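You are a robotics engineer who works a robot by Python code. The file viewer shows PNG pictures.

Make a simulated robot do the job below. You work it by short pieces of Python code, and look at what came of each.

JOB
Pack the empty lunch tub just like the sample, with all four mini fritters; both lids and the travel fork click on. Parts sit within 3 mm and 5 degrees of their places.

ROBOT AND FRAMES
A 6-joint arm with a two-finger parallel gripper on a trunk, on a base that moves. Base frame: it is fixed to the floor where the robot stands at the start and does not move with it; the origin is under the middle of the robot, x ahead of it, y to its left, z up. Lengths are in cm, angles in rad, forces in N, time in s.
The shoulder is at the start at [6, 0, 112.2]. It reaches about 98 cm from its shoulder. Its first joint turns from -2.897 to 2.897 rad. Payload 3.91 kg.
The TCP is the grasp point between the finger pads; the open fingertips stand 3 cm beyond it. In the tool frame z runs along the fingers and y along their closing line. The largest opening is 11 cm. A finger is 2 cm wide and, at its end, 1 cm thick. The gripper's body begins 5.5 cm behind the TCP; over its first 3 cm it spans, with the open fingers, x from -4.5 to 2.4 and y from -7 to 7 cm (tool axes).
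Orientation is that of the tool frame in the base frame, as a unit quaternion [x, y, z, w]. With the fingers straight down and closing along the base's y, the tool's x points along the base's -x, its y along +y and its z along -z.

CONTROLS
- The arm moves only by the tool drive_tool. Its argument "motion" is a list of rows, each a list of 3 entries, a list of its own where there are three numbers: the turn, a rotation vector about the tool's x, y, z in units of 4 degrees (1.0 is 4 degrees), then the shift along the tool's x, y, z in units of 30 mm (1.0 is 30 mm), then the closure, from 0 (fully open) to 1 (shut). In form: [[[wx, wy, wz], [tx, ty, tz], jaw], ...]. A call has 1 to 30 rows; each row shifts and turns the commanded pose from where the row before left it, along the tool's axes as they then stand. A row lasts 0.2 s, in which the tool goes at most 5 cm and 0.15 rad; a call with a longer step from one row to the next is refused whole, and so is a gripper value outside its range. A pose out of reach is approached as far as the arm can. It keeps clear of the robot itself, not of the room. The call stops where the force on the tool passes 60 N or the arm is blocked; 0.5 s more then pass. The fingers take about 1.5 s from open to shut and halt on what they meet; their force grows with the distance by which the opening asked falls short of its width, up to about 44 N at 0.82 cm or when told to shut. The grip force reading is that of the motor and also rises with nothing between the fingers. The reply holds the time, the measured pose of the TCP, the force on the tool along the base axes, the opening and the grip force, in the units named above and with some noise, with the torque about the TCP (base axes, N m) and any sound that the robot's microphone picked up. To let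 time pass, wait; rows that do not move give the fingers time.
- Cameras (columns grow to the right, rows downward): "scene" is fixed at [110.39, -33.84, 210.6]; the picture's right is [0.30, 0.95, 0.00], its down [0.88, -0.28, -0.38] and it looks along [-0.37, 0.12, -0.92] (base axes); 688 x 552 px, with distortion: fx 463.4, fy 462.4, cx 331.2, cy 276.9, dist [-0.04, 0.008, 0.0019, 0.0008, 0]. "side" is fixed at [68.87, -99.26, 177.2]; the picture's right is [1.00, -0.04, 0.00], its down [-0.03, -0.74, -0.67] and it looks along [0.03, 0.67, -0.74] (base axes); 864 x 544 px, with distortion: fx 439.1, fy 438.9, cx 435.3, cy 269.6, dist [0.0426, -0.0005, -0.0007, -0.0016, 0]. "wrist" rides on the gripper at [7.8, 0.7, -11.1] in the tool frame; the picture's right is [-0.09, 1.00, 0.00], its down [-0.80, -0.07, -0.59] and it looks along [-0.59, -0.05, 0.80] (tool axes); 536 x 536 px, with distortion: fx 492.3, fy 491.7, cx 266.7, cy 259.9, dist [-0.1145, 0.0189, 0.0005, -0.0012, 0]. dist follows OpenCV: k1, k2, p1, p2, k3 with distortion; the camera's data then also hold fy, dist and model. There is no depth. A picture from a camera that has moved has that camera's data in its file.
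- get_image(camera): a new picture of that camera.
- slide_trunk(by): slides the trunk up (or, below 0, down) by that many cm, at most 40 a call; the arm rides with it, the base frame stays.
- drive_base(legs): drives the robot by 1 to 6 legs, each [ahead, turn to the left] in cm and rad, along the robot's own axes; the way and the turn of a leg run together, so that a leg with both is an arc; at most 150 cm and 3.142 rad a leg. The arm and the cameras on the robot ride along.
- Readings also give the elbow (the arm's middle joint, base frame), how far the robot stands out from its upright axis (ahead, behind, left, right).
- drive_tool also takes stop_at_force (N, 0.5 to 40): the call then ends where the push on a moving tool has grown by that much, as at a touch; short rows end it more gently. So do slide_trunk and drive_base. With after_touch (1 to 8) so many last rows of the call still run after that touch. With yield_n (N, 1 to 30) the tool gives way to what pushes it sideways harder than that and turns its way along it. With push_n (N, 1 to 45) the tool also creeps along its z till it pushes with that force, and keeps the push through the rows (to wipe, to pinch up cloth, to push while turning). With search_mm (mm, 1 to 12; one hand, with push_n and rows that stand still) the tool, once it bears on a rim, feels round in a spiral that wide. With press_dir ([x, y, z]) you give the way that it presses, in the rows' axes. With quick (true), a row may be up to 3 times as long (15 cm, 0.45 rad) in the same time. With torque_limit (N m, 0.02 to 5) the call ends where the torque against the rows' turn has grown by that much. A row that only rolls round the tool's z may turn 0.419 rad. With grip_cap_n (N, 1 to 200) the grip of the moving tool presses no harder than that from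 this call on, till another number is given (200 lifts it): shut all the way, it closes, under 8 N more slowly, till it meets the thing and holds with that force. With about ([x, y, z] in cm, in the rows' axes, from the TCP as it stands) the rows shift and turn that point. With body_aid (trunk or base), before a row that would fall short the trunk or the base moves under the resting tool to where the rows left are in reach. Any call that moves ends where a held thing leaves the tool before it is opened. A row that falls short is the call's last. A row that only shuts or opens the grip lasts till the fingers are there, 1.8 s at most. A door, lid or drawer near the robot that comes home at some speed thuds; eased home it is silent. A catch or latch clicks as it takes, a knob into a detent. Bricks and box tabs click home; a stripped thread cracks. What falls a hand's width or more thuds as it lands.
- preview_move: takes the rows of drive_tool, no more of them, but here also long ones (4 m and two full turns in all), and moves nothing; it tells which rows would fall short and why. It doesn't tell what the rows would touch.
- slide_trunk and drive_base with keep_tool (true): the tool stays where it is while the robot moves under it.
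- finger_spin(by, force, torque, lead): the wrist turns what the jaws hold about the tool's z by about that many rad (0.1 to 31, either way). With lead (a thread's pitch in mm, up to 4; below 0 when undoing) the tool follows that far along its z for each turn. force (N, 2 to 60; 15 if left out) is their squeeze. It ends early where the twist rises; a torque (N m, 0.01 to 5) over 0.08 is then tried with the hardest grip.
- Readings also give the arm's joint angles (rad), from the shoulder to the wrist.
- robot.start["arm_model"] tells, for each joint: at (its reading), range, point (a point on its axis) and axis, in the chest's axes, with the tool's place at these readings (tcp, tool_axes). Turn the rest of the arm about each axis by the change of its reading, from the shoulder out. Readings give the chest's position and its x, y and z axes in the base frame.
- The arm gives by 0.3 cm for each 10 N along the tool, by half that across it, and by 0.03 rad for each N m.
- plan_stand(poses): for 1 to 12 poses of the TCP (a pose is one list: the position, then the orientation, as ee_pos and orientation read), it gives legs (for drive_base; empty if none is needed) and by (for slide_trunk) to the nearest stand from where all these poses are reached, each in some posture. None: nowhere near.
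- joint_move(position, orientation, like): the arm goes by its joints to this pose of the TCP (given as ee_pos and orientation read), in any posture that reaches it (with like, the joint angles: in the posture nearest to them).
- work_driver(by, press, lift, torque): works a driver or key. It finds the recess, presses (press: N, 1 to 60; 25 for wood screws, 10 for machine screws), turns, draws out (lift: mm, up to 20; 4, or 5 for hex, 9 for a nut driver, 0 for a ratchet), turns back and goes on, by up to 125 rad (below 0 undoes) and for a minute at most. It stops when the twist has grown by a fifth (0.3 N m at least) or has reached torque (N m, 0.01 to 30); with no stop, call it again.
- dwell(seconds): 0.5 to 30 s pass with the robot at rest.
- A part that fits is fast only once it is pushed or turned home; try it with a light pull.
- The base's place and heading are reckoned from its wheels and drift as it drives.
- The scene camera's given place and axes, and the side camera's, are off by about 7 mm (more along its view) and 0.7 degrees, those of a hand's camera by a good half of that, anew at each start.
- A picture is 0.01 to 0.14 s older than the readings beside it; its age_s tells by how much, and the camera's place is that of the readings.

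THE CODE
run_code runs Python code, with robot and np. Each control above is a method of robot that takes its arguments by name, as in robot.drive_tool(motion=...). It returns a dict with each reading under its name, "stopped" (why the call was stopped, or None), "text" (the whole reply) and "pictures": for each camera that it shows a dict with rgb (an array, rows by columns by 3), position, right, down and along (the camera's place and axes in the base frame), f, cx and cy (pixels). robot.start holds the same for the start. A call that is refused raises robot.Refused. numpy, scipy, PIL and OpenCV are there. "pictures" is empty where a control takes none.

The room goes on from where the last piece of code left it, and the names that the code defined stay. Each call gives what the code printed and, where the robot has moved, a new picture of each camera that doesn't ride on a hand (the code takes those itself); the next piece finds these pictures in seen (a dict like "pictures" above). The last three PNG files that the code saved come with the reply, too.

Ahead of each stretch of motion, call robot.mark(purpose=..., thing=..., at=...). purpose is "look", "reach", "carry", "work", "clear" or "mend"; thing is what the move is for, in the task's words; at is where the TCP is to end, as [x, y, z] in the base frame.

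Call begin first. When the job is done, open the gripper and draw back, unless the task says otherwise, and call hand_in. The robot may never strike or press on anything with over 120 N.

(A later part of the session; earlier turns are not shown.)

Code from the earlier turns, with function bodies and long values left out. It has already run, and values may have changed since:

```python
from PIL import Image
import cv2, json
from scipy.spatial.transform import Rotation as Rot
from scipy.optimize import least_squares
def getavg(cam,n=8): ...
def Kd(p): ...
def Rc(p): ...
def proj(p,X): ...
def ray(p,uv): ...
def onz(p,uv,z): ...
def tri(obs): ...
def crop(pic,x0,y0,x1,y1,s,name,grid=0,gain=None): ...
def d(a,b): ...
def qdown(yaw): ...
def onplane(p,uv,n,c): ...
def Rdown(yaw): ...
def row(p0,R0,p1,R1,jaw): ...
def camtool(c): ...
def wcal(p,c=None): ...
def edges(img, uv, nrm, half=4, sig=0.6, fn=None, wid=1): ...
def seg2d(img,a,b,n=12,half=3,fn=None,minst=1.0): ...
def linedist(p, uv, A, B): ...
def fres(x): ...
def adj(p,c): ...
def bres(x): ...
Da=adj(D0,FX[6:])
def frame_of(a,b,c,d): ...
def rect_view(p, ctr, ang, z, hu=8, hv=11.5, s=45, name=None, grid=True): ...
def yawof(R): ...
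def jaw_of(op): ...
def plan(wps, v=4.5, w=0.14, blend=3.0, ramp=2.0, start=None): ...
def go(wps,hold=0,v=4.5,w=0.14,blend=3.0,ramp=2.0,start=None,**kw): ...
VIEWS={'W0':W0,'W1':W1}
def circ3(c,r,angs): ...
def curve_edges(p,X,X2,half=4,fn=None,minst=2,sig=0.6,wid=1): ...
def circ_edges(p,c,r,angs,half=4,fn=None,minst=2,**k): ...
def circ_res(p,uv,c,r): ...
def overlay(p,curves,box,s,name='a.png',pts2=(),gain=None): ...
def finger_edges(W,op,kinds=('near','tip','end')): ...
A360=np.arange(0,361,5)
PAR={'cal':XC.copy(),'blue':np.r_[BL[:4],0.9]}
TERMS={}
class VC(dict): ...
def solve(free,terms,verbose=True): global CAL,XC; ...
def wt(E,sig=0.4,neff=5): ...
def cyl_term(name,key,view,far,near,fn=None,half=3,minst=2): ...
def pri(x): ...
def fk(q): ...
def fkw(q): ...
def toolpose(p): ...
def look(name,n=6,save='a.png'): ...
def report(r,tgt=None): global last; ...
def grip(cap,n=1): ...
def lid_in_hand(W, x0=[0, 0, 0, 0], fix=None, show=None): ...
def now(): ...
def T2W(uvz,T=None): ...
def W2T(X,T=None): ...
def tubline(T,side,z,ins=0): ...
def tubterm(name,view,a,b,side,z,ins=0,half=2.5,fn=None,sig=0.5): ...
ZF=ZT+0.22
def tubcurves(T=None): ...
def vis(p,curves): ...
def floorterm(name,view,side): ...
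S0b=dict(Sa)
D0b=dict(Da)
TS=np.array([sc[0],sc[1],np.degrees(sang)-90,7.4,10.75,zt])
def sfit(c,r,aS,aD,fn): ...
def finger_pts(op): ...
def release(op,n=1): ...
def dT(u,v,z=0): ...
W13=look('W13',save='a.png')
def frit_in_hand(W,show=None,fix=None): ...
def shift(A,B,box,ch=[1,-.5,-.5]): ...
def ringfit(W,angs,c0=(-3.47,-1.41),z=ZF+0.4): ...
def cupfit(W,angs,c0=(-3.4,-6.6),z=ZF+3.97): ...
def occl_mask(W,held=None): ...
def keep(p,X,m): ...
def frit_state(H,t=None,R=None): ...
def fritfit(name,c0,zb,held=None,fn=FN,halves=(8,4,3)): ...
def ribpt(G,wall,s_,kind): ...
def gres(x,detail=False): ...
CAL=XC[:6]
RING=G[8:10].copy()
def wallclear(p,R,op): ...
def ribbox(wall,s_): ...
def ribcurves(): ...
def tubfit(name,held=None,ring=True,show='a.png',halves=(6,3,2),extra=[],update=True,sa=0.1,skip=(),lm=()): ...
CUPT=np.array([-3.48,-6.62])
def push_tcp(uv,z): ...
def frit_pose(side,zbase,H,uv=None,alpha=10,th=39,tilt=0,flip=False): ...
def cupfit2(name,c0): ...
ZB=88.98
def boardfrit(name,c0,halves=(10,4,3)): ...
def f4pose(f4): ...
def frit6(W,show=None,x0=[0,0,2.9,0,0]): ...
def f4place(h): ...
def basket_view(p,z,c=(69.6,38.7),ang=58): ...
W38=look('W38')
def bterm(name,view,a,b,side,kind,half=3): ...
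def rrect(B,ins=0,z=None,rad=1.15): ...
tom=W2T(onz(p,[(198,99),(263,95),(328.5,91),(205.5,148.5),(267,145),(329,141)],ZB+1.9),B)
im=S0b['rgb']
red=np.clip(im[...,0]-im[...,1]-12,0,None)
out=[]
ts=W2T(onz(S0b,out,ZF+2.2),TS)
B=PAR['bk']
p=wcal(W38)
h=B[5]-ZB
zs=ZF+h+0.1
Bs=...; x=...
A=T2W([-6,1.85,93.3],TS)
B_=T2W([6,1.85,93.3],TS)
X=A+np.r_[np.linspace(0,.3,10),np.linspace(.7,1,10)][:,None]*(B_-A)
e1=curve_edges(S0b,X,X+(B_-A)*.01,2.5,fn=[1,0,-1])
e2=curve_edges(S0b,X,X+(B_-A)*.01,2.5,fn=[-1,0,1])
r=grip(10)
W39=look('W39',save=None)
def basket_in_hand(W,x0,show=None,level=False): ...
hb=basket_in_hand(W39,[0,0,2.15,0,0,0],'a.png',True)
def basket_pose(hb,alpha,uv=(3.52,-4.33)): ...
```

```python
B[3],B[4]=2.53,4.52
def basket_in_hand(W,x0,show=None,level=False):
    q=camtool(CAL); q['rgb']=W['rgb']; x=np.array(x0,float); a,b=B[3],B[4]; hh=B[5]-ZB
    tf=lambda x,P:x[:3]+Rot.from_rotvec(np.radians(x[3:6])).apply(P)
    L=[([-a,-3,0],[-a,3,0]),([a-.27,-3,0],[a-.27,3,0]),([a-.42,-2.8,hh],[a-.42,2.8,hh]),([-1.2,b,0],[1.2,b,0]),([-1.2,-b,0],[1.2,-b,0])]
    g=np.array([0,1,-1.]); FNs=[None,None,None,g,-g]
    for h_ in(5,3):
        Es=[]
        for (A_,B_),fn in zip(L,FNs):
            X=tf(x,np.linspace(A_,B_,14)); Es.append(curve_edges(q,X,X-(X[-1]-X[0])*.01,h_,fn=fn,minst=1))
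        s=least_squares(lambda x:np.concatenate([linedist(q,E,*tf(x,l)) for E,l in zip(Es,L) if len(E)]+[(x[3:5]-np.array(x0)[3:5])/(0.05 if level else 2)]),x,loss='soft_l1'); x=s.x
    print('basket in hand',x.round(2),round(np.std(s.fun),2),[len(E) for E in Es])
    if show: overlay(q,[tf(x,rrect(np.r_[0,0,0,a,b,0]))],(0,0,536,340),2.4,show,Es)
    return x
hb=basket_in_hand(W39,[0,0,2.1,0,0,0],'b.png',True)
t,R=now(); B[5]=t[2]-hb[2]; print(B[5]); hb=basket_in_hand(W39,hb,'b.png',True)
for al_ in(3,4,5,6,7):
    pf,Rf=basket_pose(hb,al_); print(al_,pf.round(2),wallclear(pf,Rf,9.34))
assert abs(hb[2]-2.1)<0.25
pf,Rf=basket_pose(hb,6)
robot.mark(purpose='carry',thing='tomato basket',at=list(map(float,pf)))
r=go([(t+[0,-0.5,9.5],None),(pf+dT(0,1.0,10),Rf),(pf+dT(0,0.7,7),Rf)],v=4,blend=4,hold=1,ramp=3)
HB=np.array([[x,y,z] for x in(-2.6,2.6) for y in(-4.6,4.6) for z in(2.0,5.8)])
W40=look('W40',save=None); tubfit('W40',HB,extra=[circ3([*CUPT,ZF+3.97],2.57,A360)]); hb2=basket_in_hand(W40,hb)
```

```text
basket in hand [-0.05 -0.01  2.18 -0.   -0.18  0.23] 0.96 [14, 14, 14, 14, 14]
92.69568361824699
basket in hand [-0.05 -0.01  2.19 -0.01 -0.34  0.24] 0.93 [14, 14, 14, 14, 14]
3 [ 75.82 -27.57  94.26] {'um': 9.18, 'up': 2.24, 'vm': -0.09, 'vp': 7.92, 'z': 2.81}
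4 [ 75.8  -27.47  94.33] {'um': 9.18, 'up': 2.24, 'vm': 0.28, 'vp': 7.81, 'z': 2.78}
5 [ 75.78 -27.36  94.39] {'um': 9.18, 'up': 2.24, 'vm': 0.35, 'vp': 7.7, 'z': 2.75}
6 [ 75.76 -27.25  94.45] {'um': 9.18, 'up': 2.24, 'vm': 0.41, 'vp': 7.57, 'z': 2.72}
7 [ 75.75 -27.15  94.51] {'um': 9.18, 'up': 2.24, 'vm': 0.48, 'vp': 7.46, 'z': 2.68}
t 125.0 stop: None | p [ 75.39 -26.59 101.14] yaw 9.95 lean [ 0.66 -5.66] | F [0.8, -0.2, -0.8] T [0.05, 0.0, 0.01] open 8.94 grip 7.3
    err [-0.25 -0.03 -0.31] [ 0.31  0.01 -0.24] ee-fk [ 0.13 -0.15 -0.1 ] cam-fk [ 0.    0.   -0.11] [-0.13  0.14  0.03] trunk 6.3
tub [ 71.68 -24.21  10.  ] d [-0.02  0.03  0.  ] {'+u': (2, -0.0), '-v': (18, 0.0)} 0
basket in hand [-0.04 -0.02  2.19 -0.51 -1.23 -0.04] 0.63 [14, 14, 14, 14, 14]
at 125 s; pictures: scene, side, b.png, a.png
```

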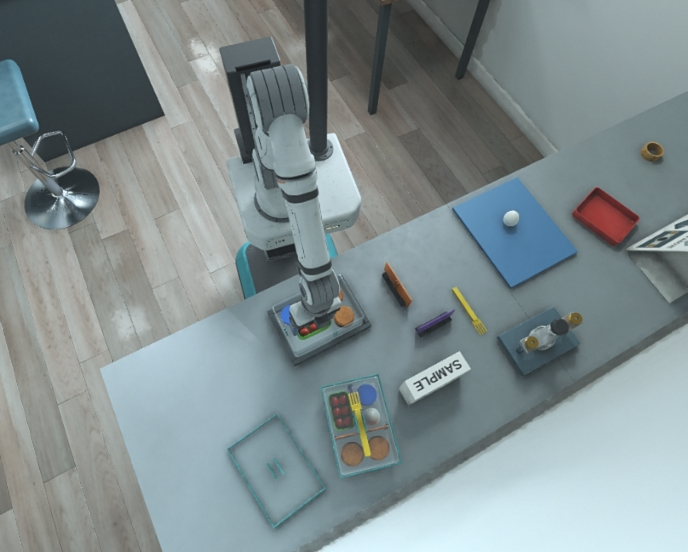

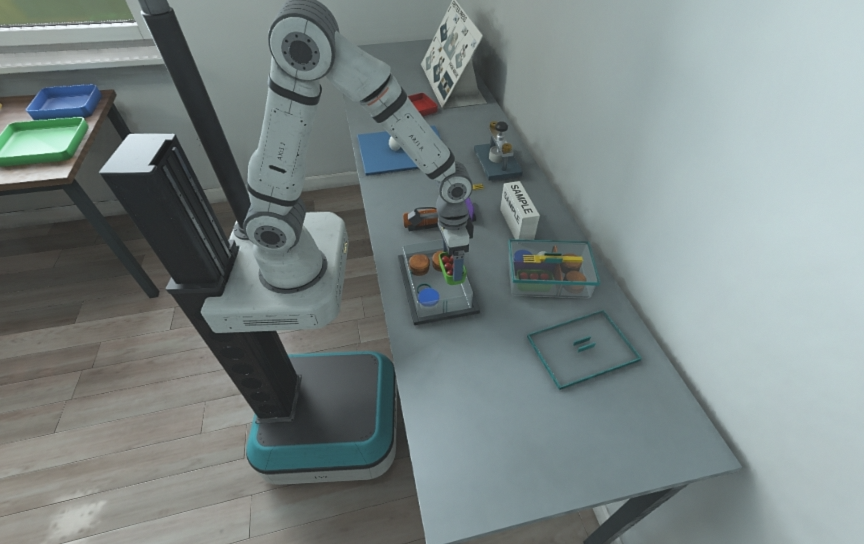

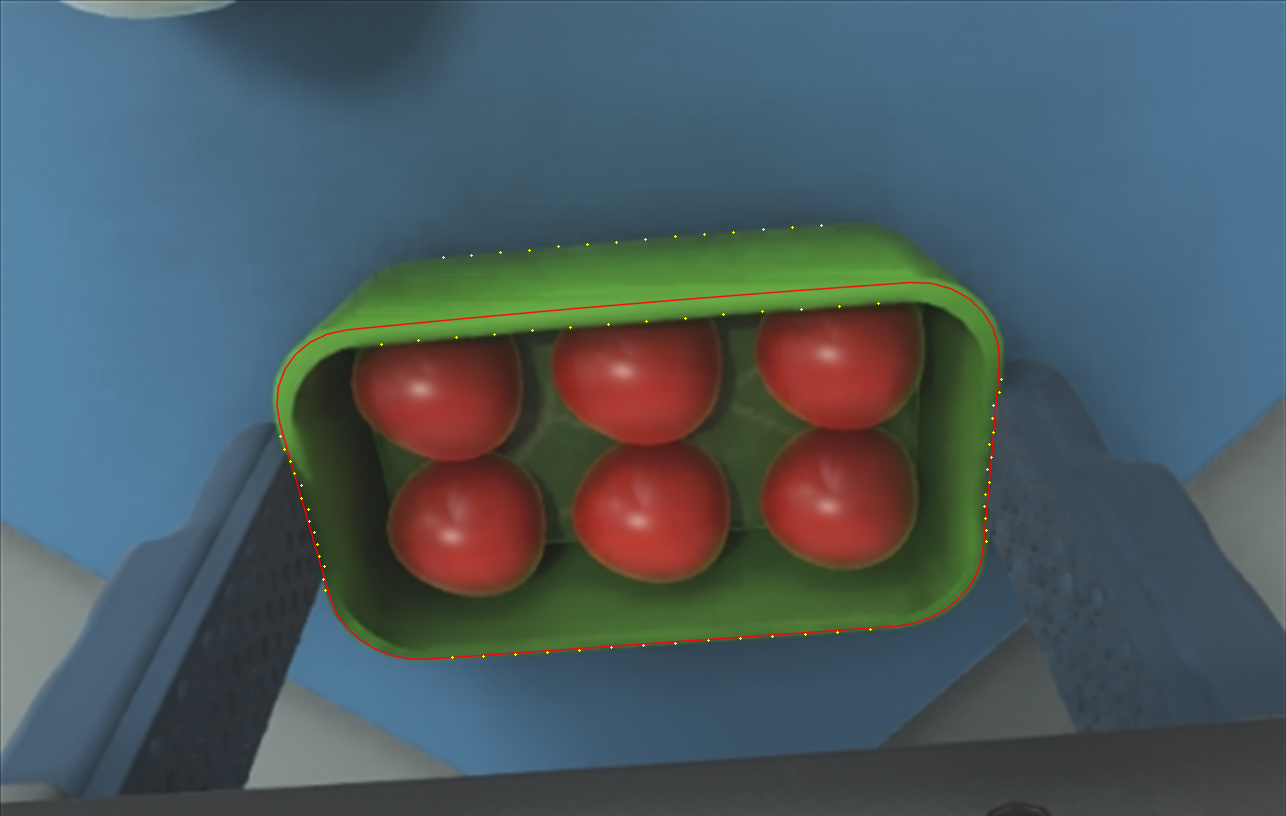

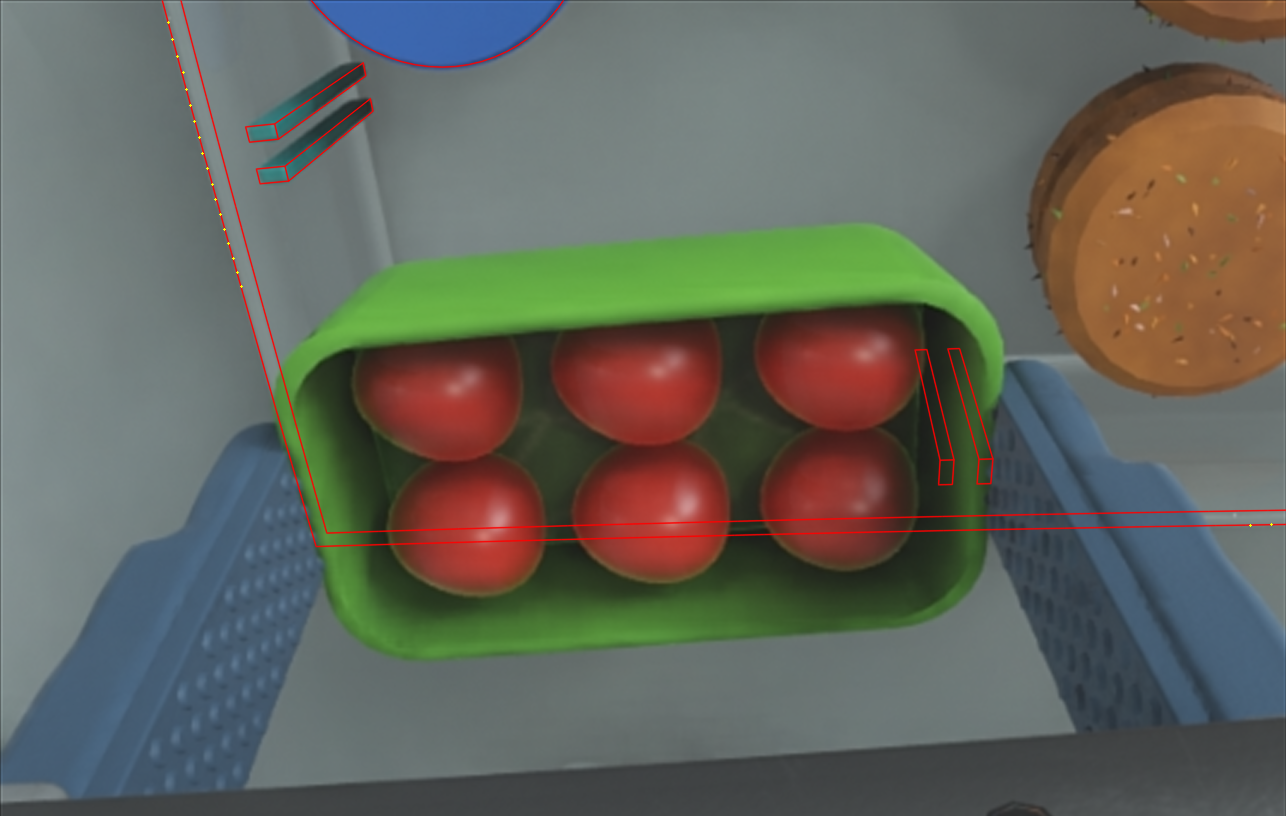

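```python
hb[3:6]=[0,-0.5,0.1]
pf,Rf=basket_pose(hb,5)
r=go([(pf+dT(0,0.2,1.3),Rf)],v=1.8,ramp=1.5)
r=go([(pf+[0,0,-0.05],Rf)],v=0.35,ramp=0.5,stop_at_force=2.5)
W41=look('W41',save=None); tubfit('W41',HB,extra=[circ3([*CUPT,ZF+3.97],2.57,A360)])
pf,Rf=basket_pose(hb,5); t,R=now(); print(W2T(t)-W2T(pf),wallclear(t,R,9.34))
```

```text
t 126.4 stop: None | p [ 75.7  -27.06  95.71] yaw 10.01 lean [ 0.34 -5.06] | F [0.3, 0.1, -0.7] T [-0.03, 0.0, -0.02] open 8.94 grip 7.5
    err [-0.04  0.08  0.02] [-0.05  0.03 -0.04] ee-fk [-0.03 -0.06  0.06] cam-fk [-0.11 -0.   -0.1 ] [-0.    0.03  0.1 ] trunk 6.3
t 128.3 stop: stopped in row 5: the force on the tool changed by as much as was asked; the commanded pose now lies on the row's line, as far along as the tool got | p [ 75.86 -27.32  94.35] yaw 10.05 lean [ 0.34 -5.  ] | F [0.2, 0.7, 0.7] T [0.03, -0.04, -0.01] open 8.94 grip 6.6
    err [0.09 0.01 0.01] [0.01 0.04 0.  ] ee-fk [ 0.17 -0.18 -0.04] cam-fk [ 0.1  -0.1  -0.14] [ 0.    0.01 -0.03] trunk 6.3
   >> stopped in row 5: the force on the tool changed by as much as was asked; the commanded pose now lies on the row's line, as far along as the tool got
tub [ 71.67 -24.19  10.  ] d [-0.    0.02  0.  ] {'-v': (12, -0.0)} 0
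[ 0.08923179 -0.02597161 -0.0372313 ] {'um': 9.28, 'up': 2.16, 'vm': 0.32, 'vp': 7.71, 'z': 2.71}
at 128 s; pictures: scene, side, a.png
```

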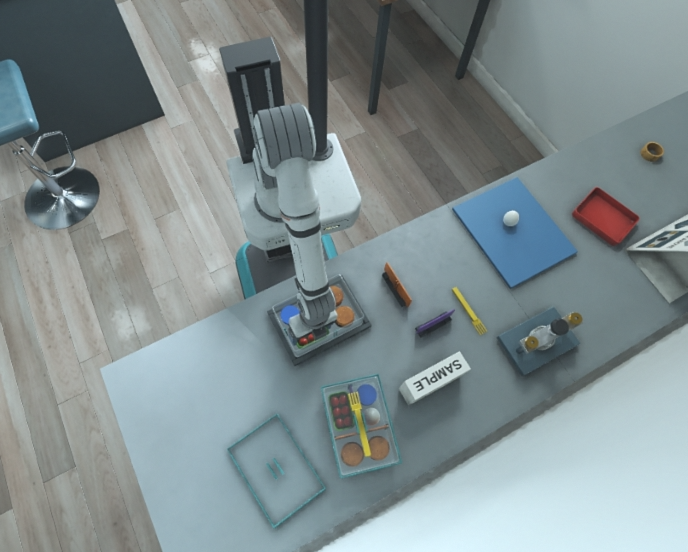

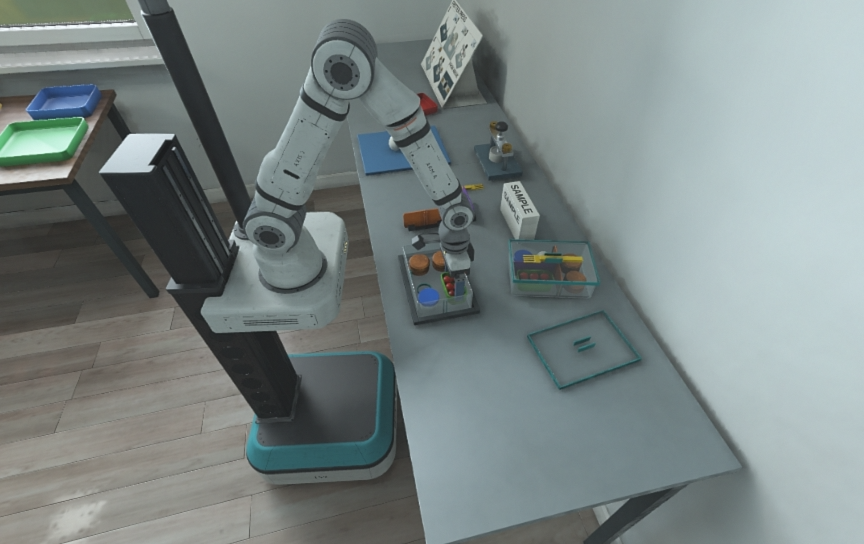

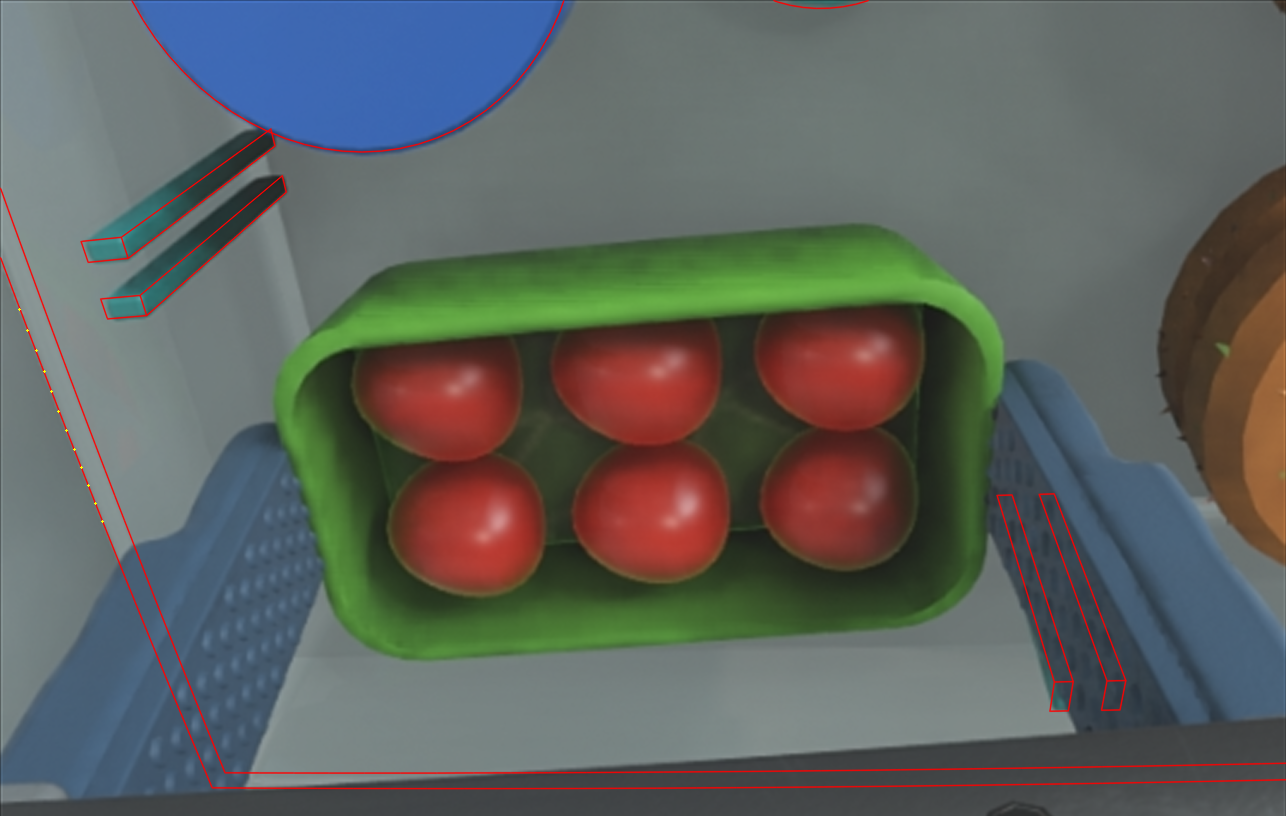

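```python
robot.mark(purpose='clear',thing='tomato basket',at=list(map(float,t+[0,0,8])))
r=release(9.45)
W42=look('W42',save=None); tubfit('W42',HB,extra=[W2T(rrect(np.r_[T2W([3.54,-4.33,0])[:2],PAR['tub'][2],B[3],B[4],ZF+B[5]-ZB]))])
hb3=basket_in_hand(W42,[0,-0.25,2.55,-5,0,0]); t,R=now(); print(W2T(t+R.apply(hb3[:3])))
def eggpts(e,n=60):
    # centre x,y, z of the widest ring, radius, upper and lower half heights
    th=np.linspace(-np.pi/2,np.pi/2,n); z=np.where(th>0,e[4],e[5])*np.sin(th); rr=e[3]*np.cos(th); a=np.radians(np.arange(0,360,6.))
    return np.array(e[:3])+np.stack([np.outer(rr,np.cos(a)),np.outer(rr,np.sin(a)),np.outer(z,1+0*a)],-1).reshape(-1,3)
def egg_outline(p,e):
    uv=proj(p,eggpts(e,30)); return uv[cv2.convexHull(uv.astype(np.float32),returnPoints=False).ravel()]
def egg_edges(name,e,half=8,fn=[-1,-.3,.3]):
    W=VIEWS[name];p=wcal(W);m=occl_mask(W);o=egg_outline(p,e); c=o.mean(0); t=np.roll(o,-1,0)-np.roll(o,1,0); n=np.c_[t[:,1],-t[:,0]]; n/=np.linalg.norm(n,axis=1)[:,None]; n*=np.sign(((o-c)*n).sum(1))[:,None]
    ok=(o>half).all(1)&(o<535-half).all(1); i=np.clip(o,0,535).astype(int); ok&=m[i[:,1],i[:,0]]==0
    E,s=edges(W['rgb'],o[ok],n[ok],half,fn=fn); return E[s>3]
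def egg_res(p,E,e):
    D=ray(p,E); o=p['position']-np.array(e[:3]); out=[]
    for hh,sg in((e[4],1),(e[5],-1)):
        S=np.array([1,1,e[3]/hh]); d=D*S; d/=np.linalg.norm(d,axis=1)[:,None]; oo=o*S; c=oo-(d@oo)[:,None]*d; out.append((np.linalg.norm(c,axis=1)-e[3],c[:,2]))
    return np.where(out[0][1]>0,out[0][0],out[1][0])
e=np.array([60.2,39.7,91.4,2.0,3.0,2.4]); ev=['W13','W14','W25','W29','W33']
for h_ in(14,6,4):
    EE={k:egg_edges(k,e,h_) for k in ev}
    s=least_squares(lambda e:np.concatenate([egg_res(wcal(VIEWS[k]),E,e)/0.03 for k,E in EE.items() if len(E)]),e,loss='soft_l1'); e=s.x
print('egg',e.round(2),np.std(s.fun),{k:len(E) for k,E in EE.items()}); EGG=e.copy()
def egg_show(p,e,box,s):
    o=overlay(p,[],box,s,None); uv=(egg_outline(p,e)-[box[0]-.5,box[1]-.5])*s; cv2.polylines(o,[uv.astype(np.int32)],True,(255,0,0),1,cv2.LINE_AA); return o
Image.fromarray(np.hstack([egg_show(wcal(W13),e,(263,200,363,300),5),egg_show(Da,e+[0.05,.3,0,0,0,0],(382,130,407,155),20)])).save('b.png')
```

```text
t 128.8 stop: None | p [ 75.81 -27.31  94.31] yaw 10.07 lean [ 0.39 -4.97] | F [0.6, -0.3, -0.2] T [0.03, 0.01, 0.0] open 9.45 grip 0.6
     ee-fk [ 0.15 -0.1  -0.03] cam-fk [ 0.04 -0.03  0.03] [ 0.01  0.11 -0.05] trunk 6.3
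   >> mean force: [0.16, -0.5, 0.27]
tub [ 71.68 -24.2   10.  ] d [ 0.   -0.01  0.  ] {'-v': (11, 0.0)} 0
basket in hand [-0.05 -0.23  2.48 -5.07 -1.43  0.15] 0.29 [14, 14, 14, 14, 14]
[ 3.5614237  -4.23136476 91.86469777]
egg [60.12 39.42 91.55  2.13  3.    2.68] 1.143647089666653 {'W13': 90, 'W14': 30, 'W25': 36, 'W29': 34, 'W33': 24}
at 129 s; pictures: scene, side, a.png, b.png
```

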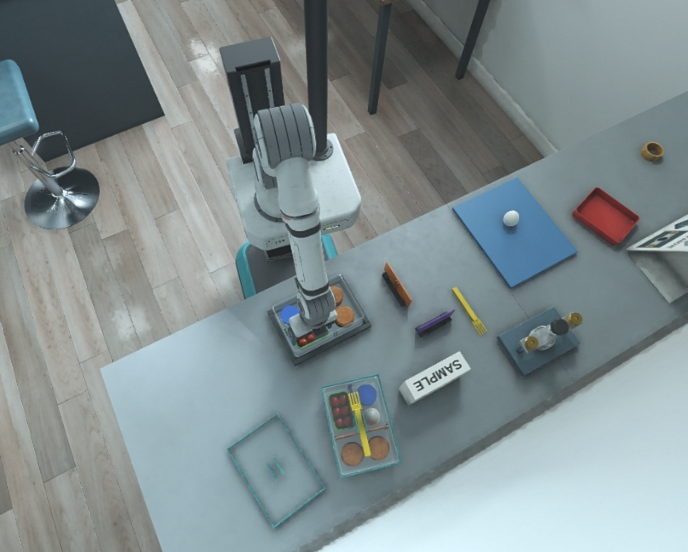

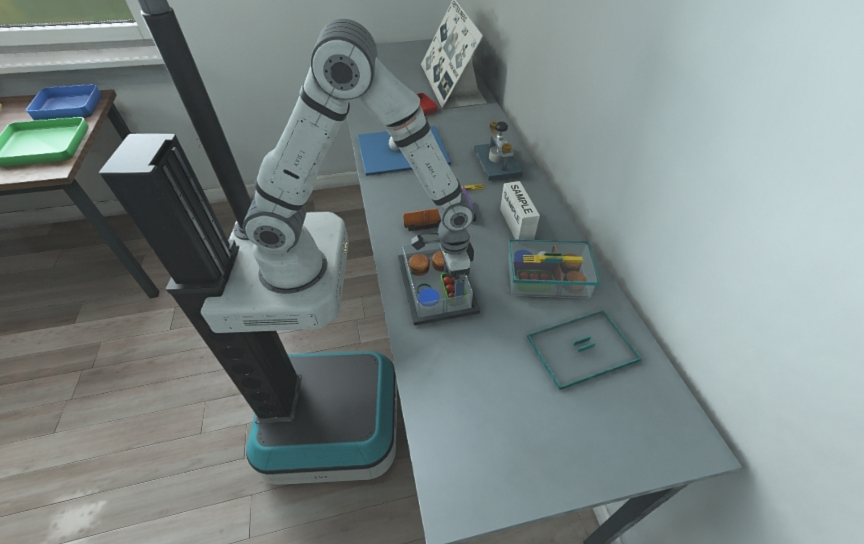

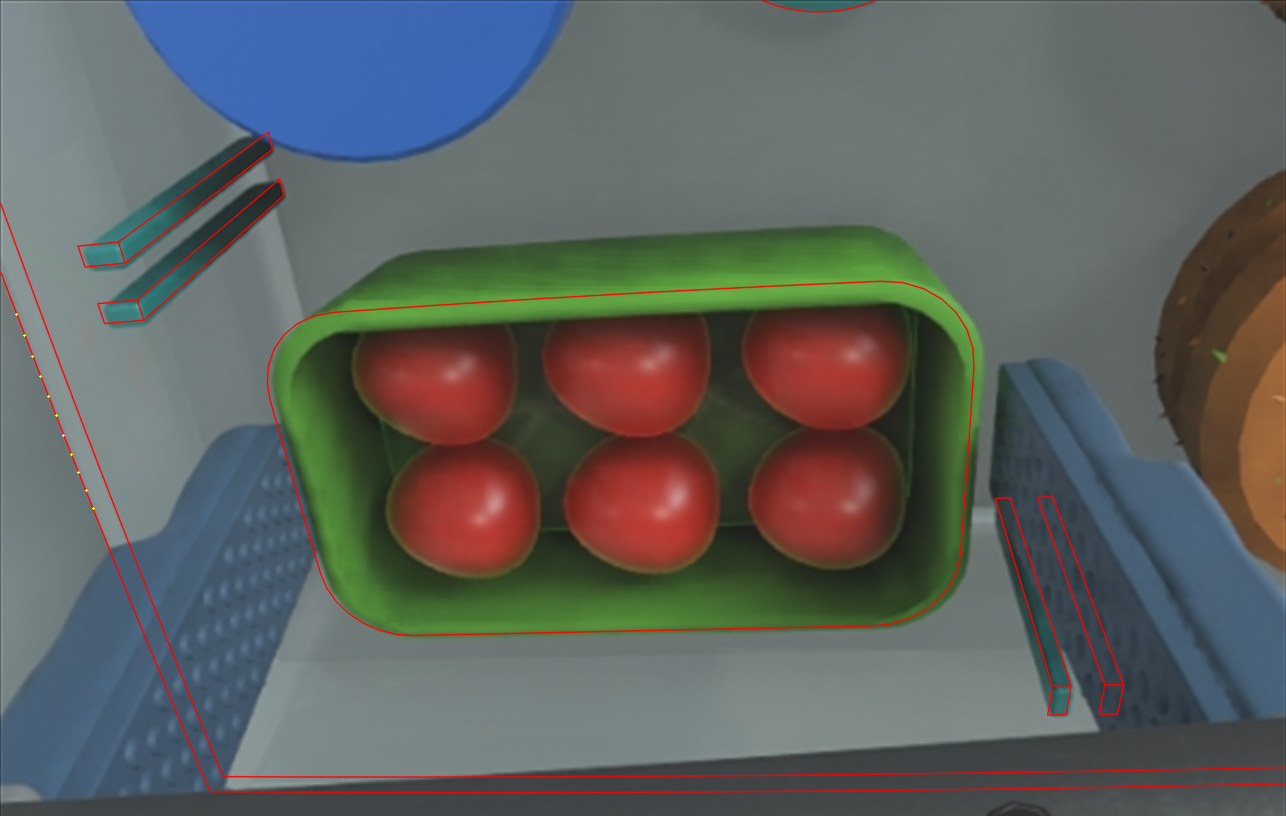

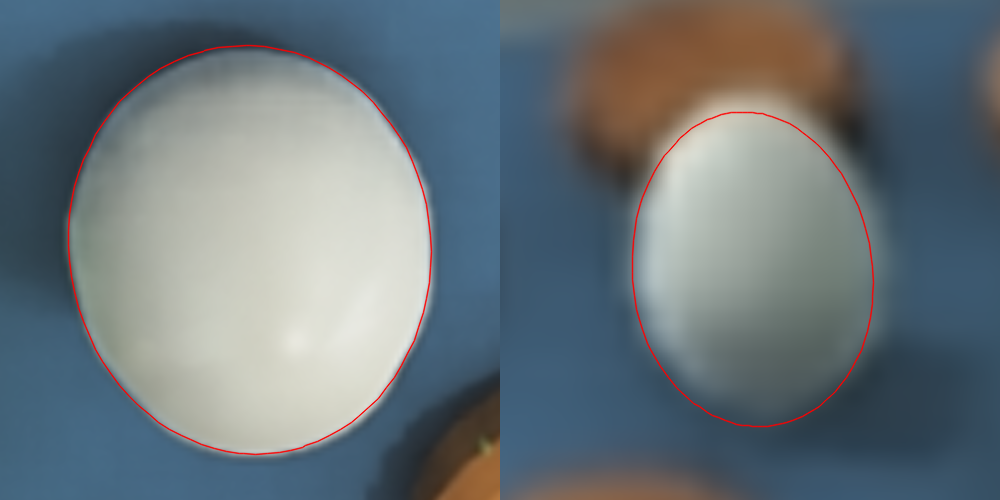

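```python
def boxd(Q,lo,hi): return np.linalg.norm(np.maximum(np.maximum(np.array(lo)-Q,Q-np.array(hi)),0),axis=1).min()
def cyld(Q,c,r,z0,z1): return np.hypot(np.maximum(np.linalg.norm(Q[:,:2]-c,axis=1)-r,0),np.maximum(np.maximum(z0-Q[:,2],Q[:,2]-z1),0)).min()
def allclear(p,R,op):
    Q=W2T(np.array(p)+R.apply(finger_pts(op))); w=wallclear(p,R,op)
    return {k:round(float(v),2) for k,v in dict(wall=min(w['um'],w['up'],w['vm'],w['vp']),rib=boxd(Q,[-6.8,1.33,ZF],[-6.22,2.3,93.1]),cup=cyld(Q,[-3.5,-6.62],2.57,ZF,ZF+4),bask=boxd(Q,[1.0,-8.8,ZF],[6.1,.3,91.9]),frit=min(cyld(Q,[s*3.25,6.25],2.85,ZF,ZF+3.4) for s in(-1,1))).items()}
EH=np.array([0.45,0,2.25]); ze=EGG[2]-ZB
def egg_pose(th,al=6,eh=None):
    R=Rdown(PAR['tub'][2]+th)*Rot.from_euler('x',-al,degrees=True); return T2W([*RING,ZF+ze])-R.apply(EH if eh is None else eh),R
for th in(38,41,44,47): print(th,allclear(*egg_pose(th),4.8))
Rg=Rdown(54)*Rot.from_euler('x',-6,degrees=True); pg=EGG[:3]-Rg.apply(EH)
t,R=now()
robot.mark(purpose='reach',thing='egg',at=list(map(float,pg)))
r=go([(t+dT(0,0.2,2),None,9.45),(t+dT(0,0.5,9),None,9.45),(pg+[0.8,-2,10],Rg,6.2),(pg-Rg.apply([0,0,5.5]),Rg,6.2)],blend=3,hold=1,ramp=3,grip_cap_n=30)
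W43=look('W43')
p=wcal(W43); e=EGG.copy()
for h_ in(10,4):
    E=egg_edges('W43',e,h_); s=least_squares(lambda x:egg_res(p,E,np.r_[x,e[2:]])/0.03,e[:2],loss='soft_l1'); e[:2]=s.x
print(e.round(2),np.mean(s.fun),np.std(s.fun),len(E))
```

```text
38 {'wall': 0.59, 'rib': 0.24, 'cup': 0.15, 'bask': 0.94, 'frit': 1.38}
41 {'wall': 0.46, 'rib': 0.32, 'cup': 0.33, 'bask': 0.83, 'frit': 1.49}
44 {'wall': 0.34, 'rib': 0.25, 'cup': 0.51, 'bask': 0.74, 'frit': 1.61}
47 {'wall': 0.23, 'rib': 0.31, 'cup': 0.7, 'bask': 0.66, 'frit': 1.75}
t 133.6 stop: None | p [60.86 39.14 99.21] yaw 54.10 lean [-4.84  3.57] | F [0.4, -0.6, 0.4] T [0.0, -0.01, 0.0] open 6.21 grip 0.0
    err [-0.18 -0.17 -0.05] [ 0.05 -0.01  0.1 ] ee-fk [ 0.1  -0.17  0.09] cam-fk [ 0.09 -0.04  0.07] [-0.09 -0.07 -0.04] trunk 6.3
[60.11 39.41 91.55  2.13  3.    2.68] -0.6570110535467484 0.4384096621020632 80
at 134 s; pictures: scene, side, a.png
```

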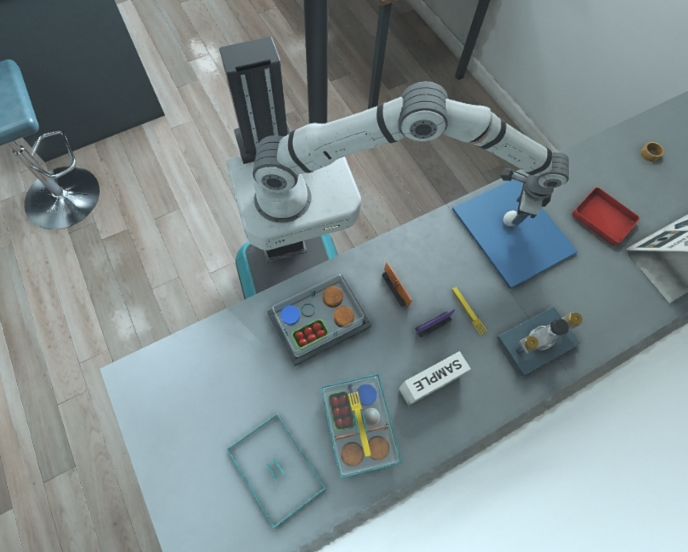

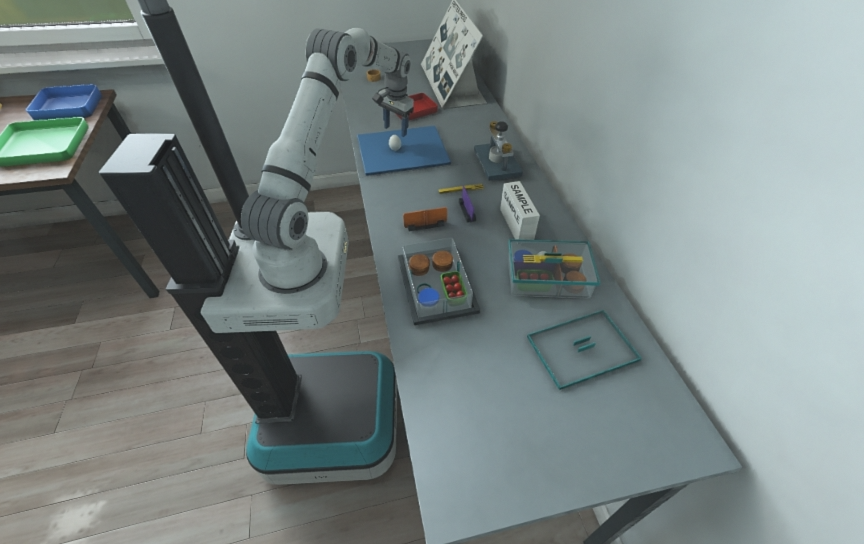

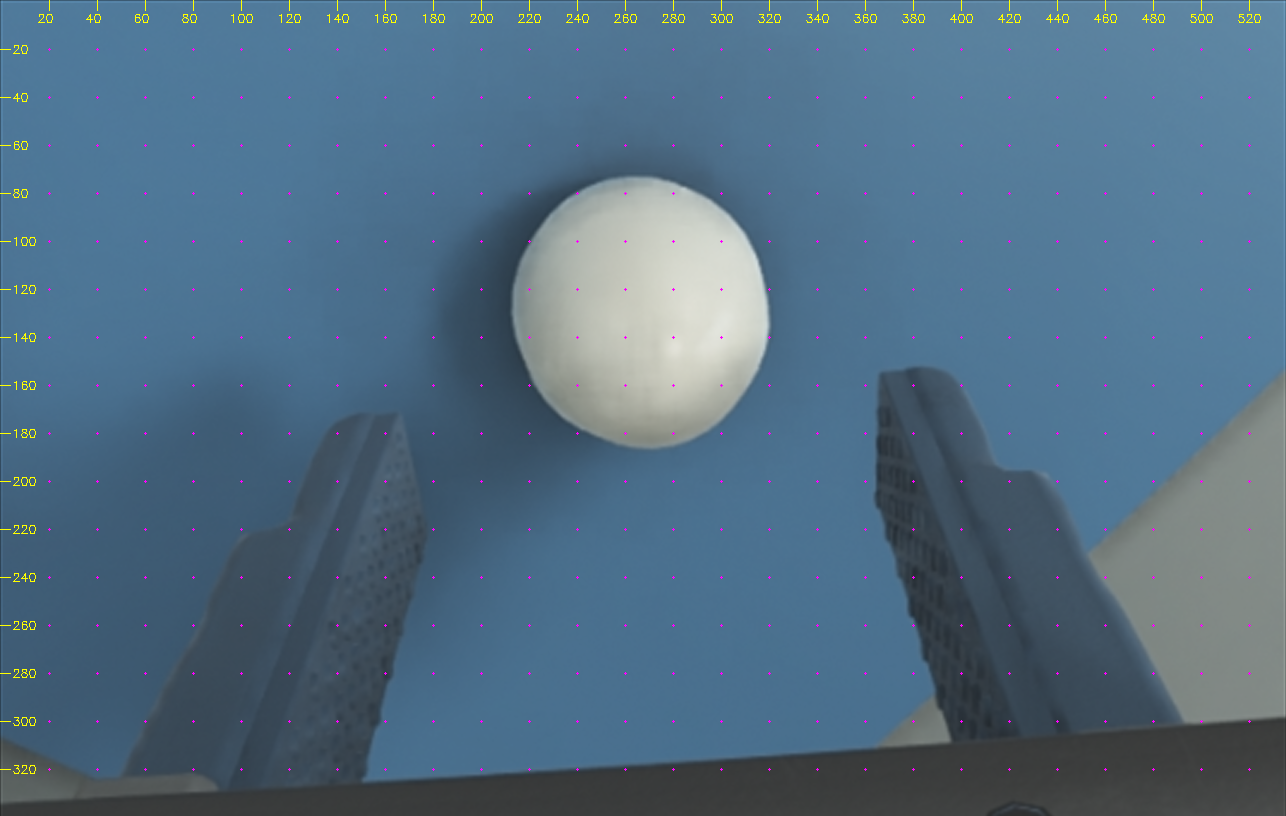

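```python
EGG=e.copy(); EGG[3]=2.12; EH=np.array([0.4,0,2.2]); pg=EGG[:3]-Rg.apply(EH)
r=go([(pg,Rg,5.3)],v=1.6,ramp=2)
def egg_rel(name,e0):
    p=wcal(VIEWS[name]); e=e0.copy()
    for h_ in(10,4):
        E=egg_edges(name,e,h_); s=least_squares(lambda x:egg_res(p,E,np.r_[x,e[2:]])/0.03,e[:2],loss='soft_l1'); e[:2]=s.x
    t,R=VIEWS[name]['pose']; h=R.inv().apply(e[:3]-t); print('egg',e[:3].round(2),'in tool',h.round(2),round(np.mean(s.fun),2),round(np.std(s.fun),2)); return h
W44=look('W44',save=None); eh=egg_rel('W44',EGG)
if abs(eh[1])>0.14 or abs(eh[0]-0.4)>0.2:
    t,R=now(); r=go([(t+R.apply([eh[0]-0.4,eh[1],0]),None)],ramp=0)
r=grip(5)
W45=look('W45'); eh=egg_rel('W45',EGG)
```

```text
t 135.3 stop: None | p [60.57 39.65 93.75] yaw 54.15 lean [-4.91  3.4 ] | F [0.0, 0.7, 0.1] T [0.0, -0.03, -0.02] open 5.16 grip 0.1
    err [0.04 0.05 0.01] [-0.11  0.06  0.15] ee-fk [0.14 0.07 0.03] cam-fk [0.09 0.   0.08] [-0.06 -0.09 -0.07] trunk 6.3
egg [60.11 39.35 91.55] in tool [ 0.51 -0.04  2.2 ] -0.65 0.67
t 137.0 stop: None | p [60.54 39.62 93.82] yaw 54.12 lean [-4.95  3.42] | F [0.2, 0.2, 0.8] T [-0.04, 0.01, -0.01] open 4.15 grip 5.6
     ee-fk [ 0.06 -0.05 -0.02] cam-fk [ 0.14 -0.1  -0.06] [-0.03  0.    0.01] trunk 6.3
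   >> mean force: [-0.04, 0.18, 0.17]
egg [60.01 39.34 91.55] in tool [0.52 0.02 2.28] -0.24 0.42
at 137 s; pictures: scene, side, a.png
```

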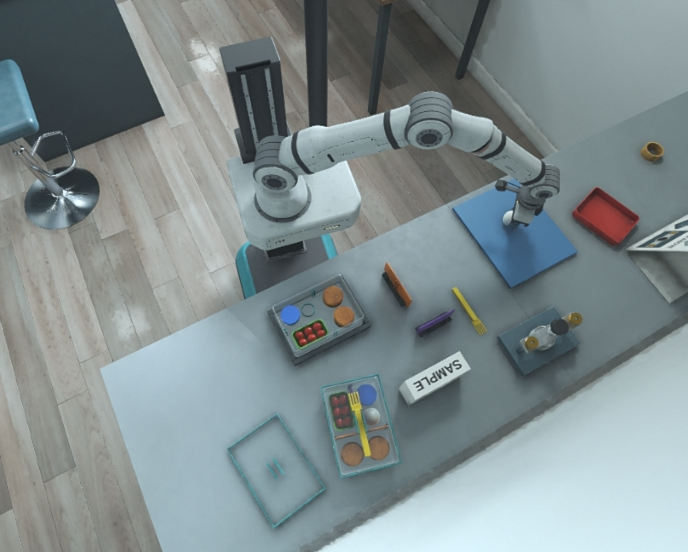

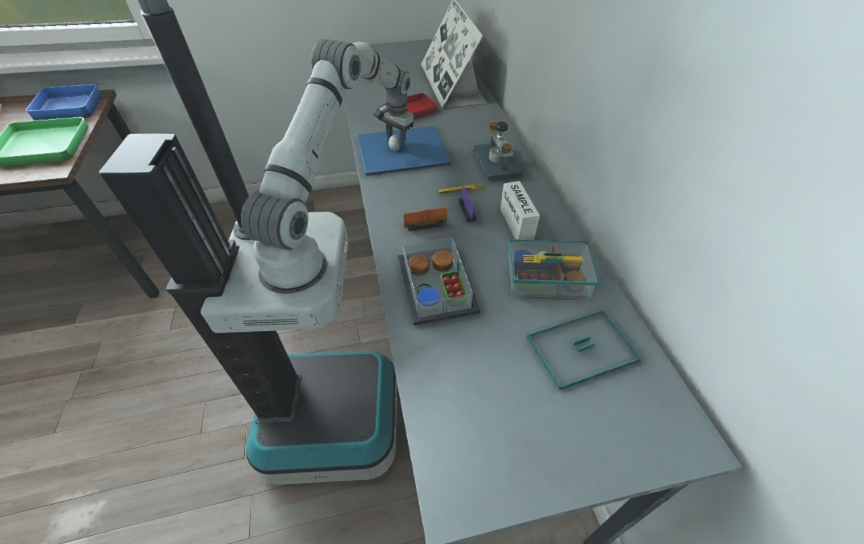

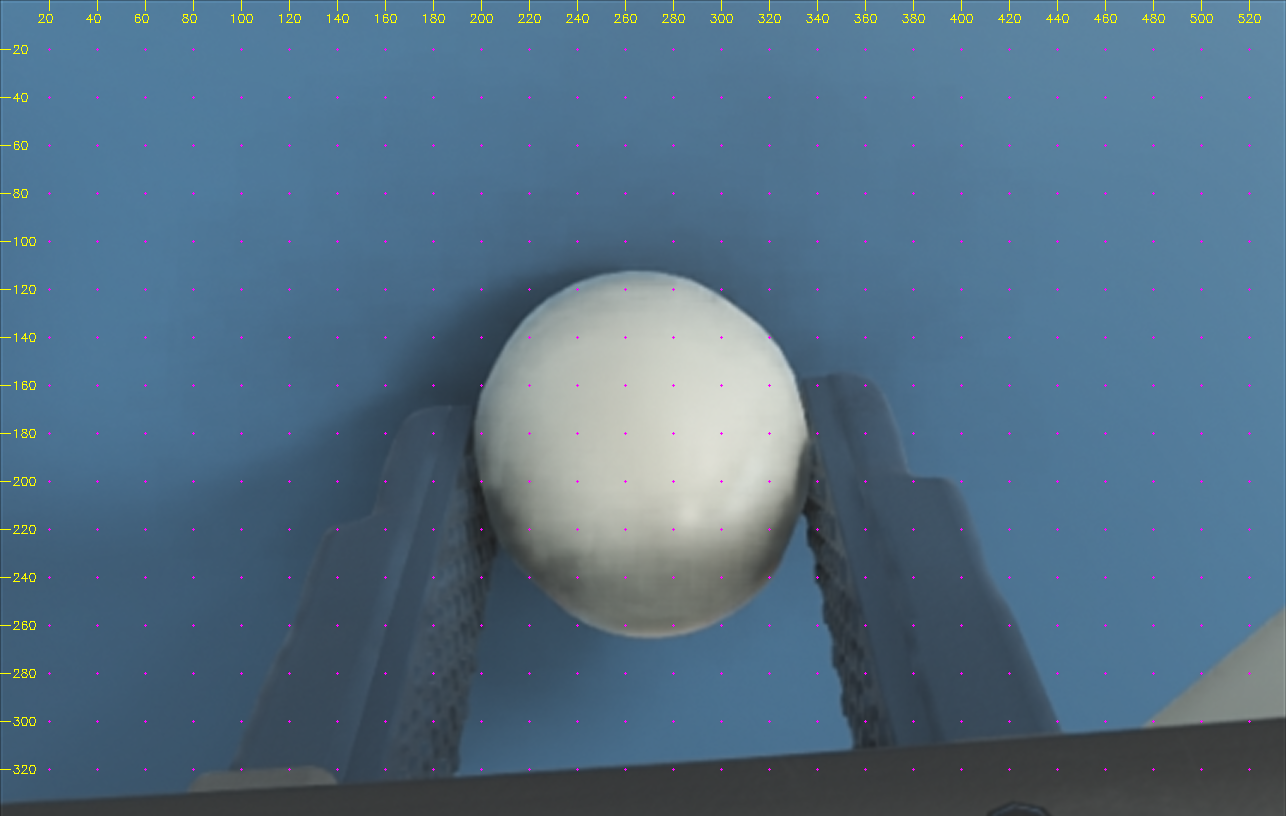

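```python
def egg_tool(W,x0):
    # centre in the tool frame (z fixed) and the axis' tilt about tool x, y
    t,R=W['pose']; p=wcal(W); e=np.r_[t+R.apply([x0[0],x0[1],eh[2]]),EGG[3:]]; E=egg_edges([k for k in VIEWS if VIEWS[k] is W][0],e,5,fn=None)
    q=camtool(CAL)
    def f(x):
        Re=Rot.from_rotvec(np.radians([x[2],x[3],0]))*Rot.from_euler('y',180,degrees=True); o=dict(q); o['position']=Re.inv().apply(q['position']-[x[0],x[1],eh[2]])
        for k in('right','down','along'): o[k]=Re.inv().apply(q[k])
        return egg_res(o,E,np.r_[0,0,0,EGG[3:]])/0.02
    s=least_squares(f,x0,loss='cauchy'); print('egg in tool',s.x.round(2),round(float(np.median(abs(s.fun))),2),len(E)); return s.x
g44=egg_tool(W44,[0.5,0,6,0]); g45=egg_tool(W45,[0.5,0,6,0])
pf,Rf=egg_pose(43,6,eh); print(allclear(pf,Rf,4.7))
robot.mark(purpose='carry',thing='egg',at=list(map(float,pf)))
t,R=now()
r=go([(t+[0,0,1.2],None)],v=0.7,ramp=1)
W46=look('W46',3,save=None); g46=egg_tool(W46,g45)
assert abs(r['opening']-4.15)<0.1 and abs(g46[0]-g45[0])<0.08
r=go([(t+[0,-0.5,9],None),(pf+dT(0.5,-0.2,9.5),Rf),(pf+dT(0.3,-0.2,6.5),Rf)],v=4,blend=4,hold=1,ramp=3)
HE=np.vstack([circ3([0.5,0,z],r_,A360) for z,r_ in((-0.7,.8),(0.5,1.8),(2.3,2.2),(4,1.8),(4.9,.8))])
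W47=look('W47',save=None); tubfit('W47',HE); g47=egg_tool(W47,g45)
```

```text
egg in tool [ 0.47 -0.03  6.    0.08] 0.33 75
egg in tool [ 0.52  0.01  6.11 -0.73] 0.34 51
{'wall': 0.48, 'rib': 0.35, 'cup': 0.52, 'bask': 0.75, 'frit': 1.54}
t 138.0 stop: None | p [60.54 39.65 95.  ] yaw 54.08 lean [-4.96  3.48] | F [-1.0, 0.7, -1.3] T [0.02, -0.02, -0.02] open 4.15 grip 5.5
    err [ 0.    0.03 -0.02] [ 0.06  0.01 -0.03] ee-fk [ 0.12 -0.14  0.1 ] cam-fk [ 0.12 -0.04 -0.07] [-0.01 -0.05 -0.01] trunk 6.3
egg in tool [ 0.52  0.01  5.99 -0.7 ] 0.36 51
t 143.1 stop: None | p [ 69.26 -26.1   99.45] yaw 53.12 lean [-4.87  3.36] | F [1.4, 0.0, -0.7] T [-0.06, -0.02, -0.05] open 4.15 grip 5.7
    err [-0.08 -0.03 -0.05] [-0.23  0.08  0.12] ee-fk [ 0.08 -0.06  0.1 ] cam-fk [ 0.07 -0.04 -0.02] [-0.03  0.03  0.02] trunk 6.3
tub [ 71.62 -24.09   9.98] d [-0.06  0.11 -0.02] {'+u': (10, -0.4), '-u': (28, 0.1), '+v': (12, -0.3), '-v': (7, 0.3)} 12
egg in tool [ 0.52  0.01  6.13 -0.57] 0.38 51
at 143 s; pictures: scene, side, a.png
```

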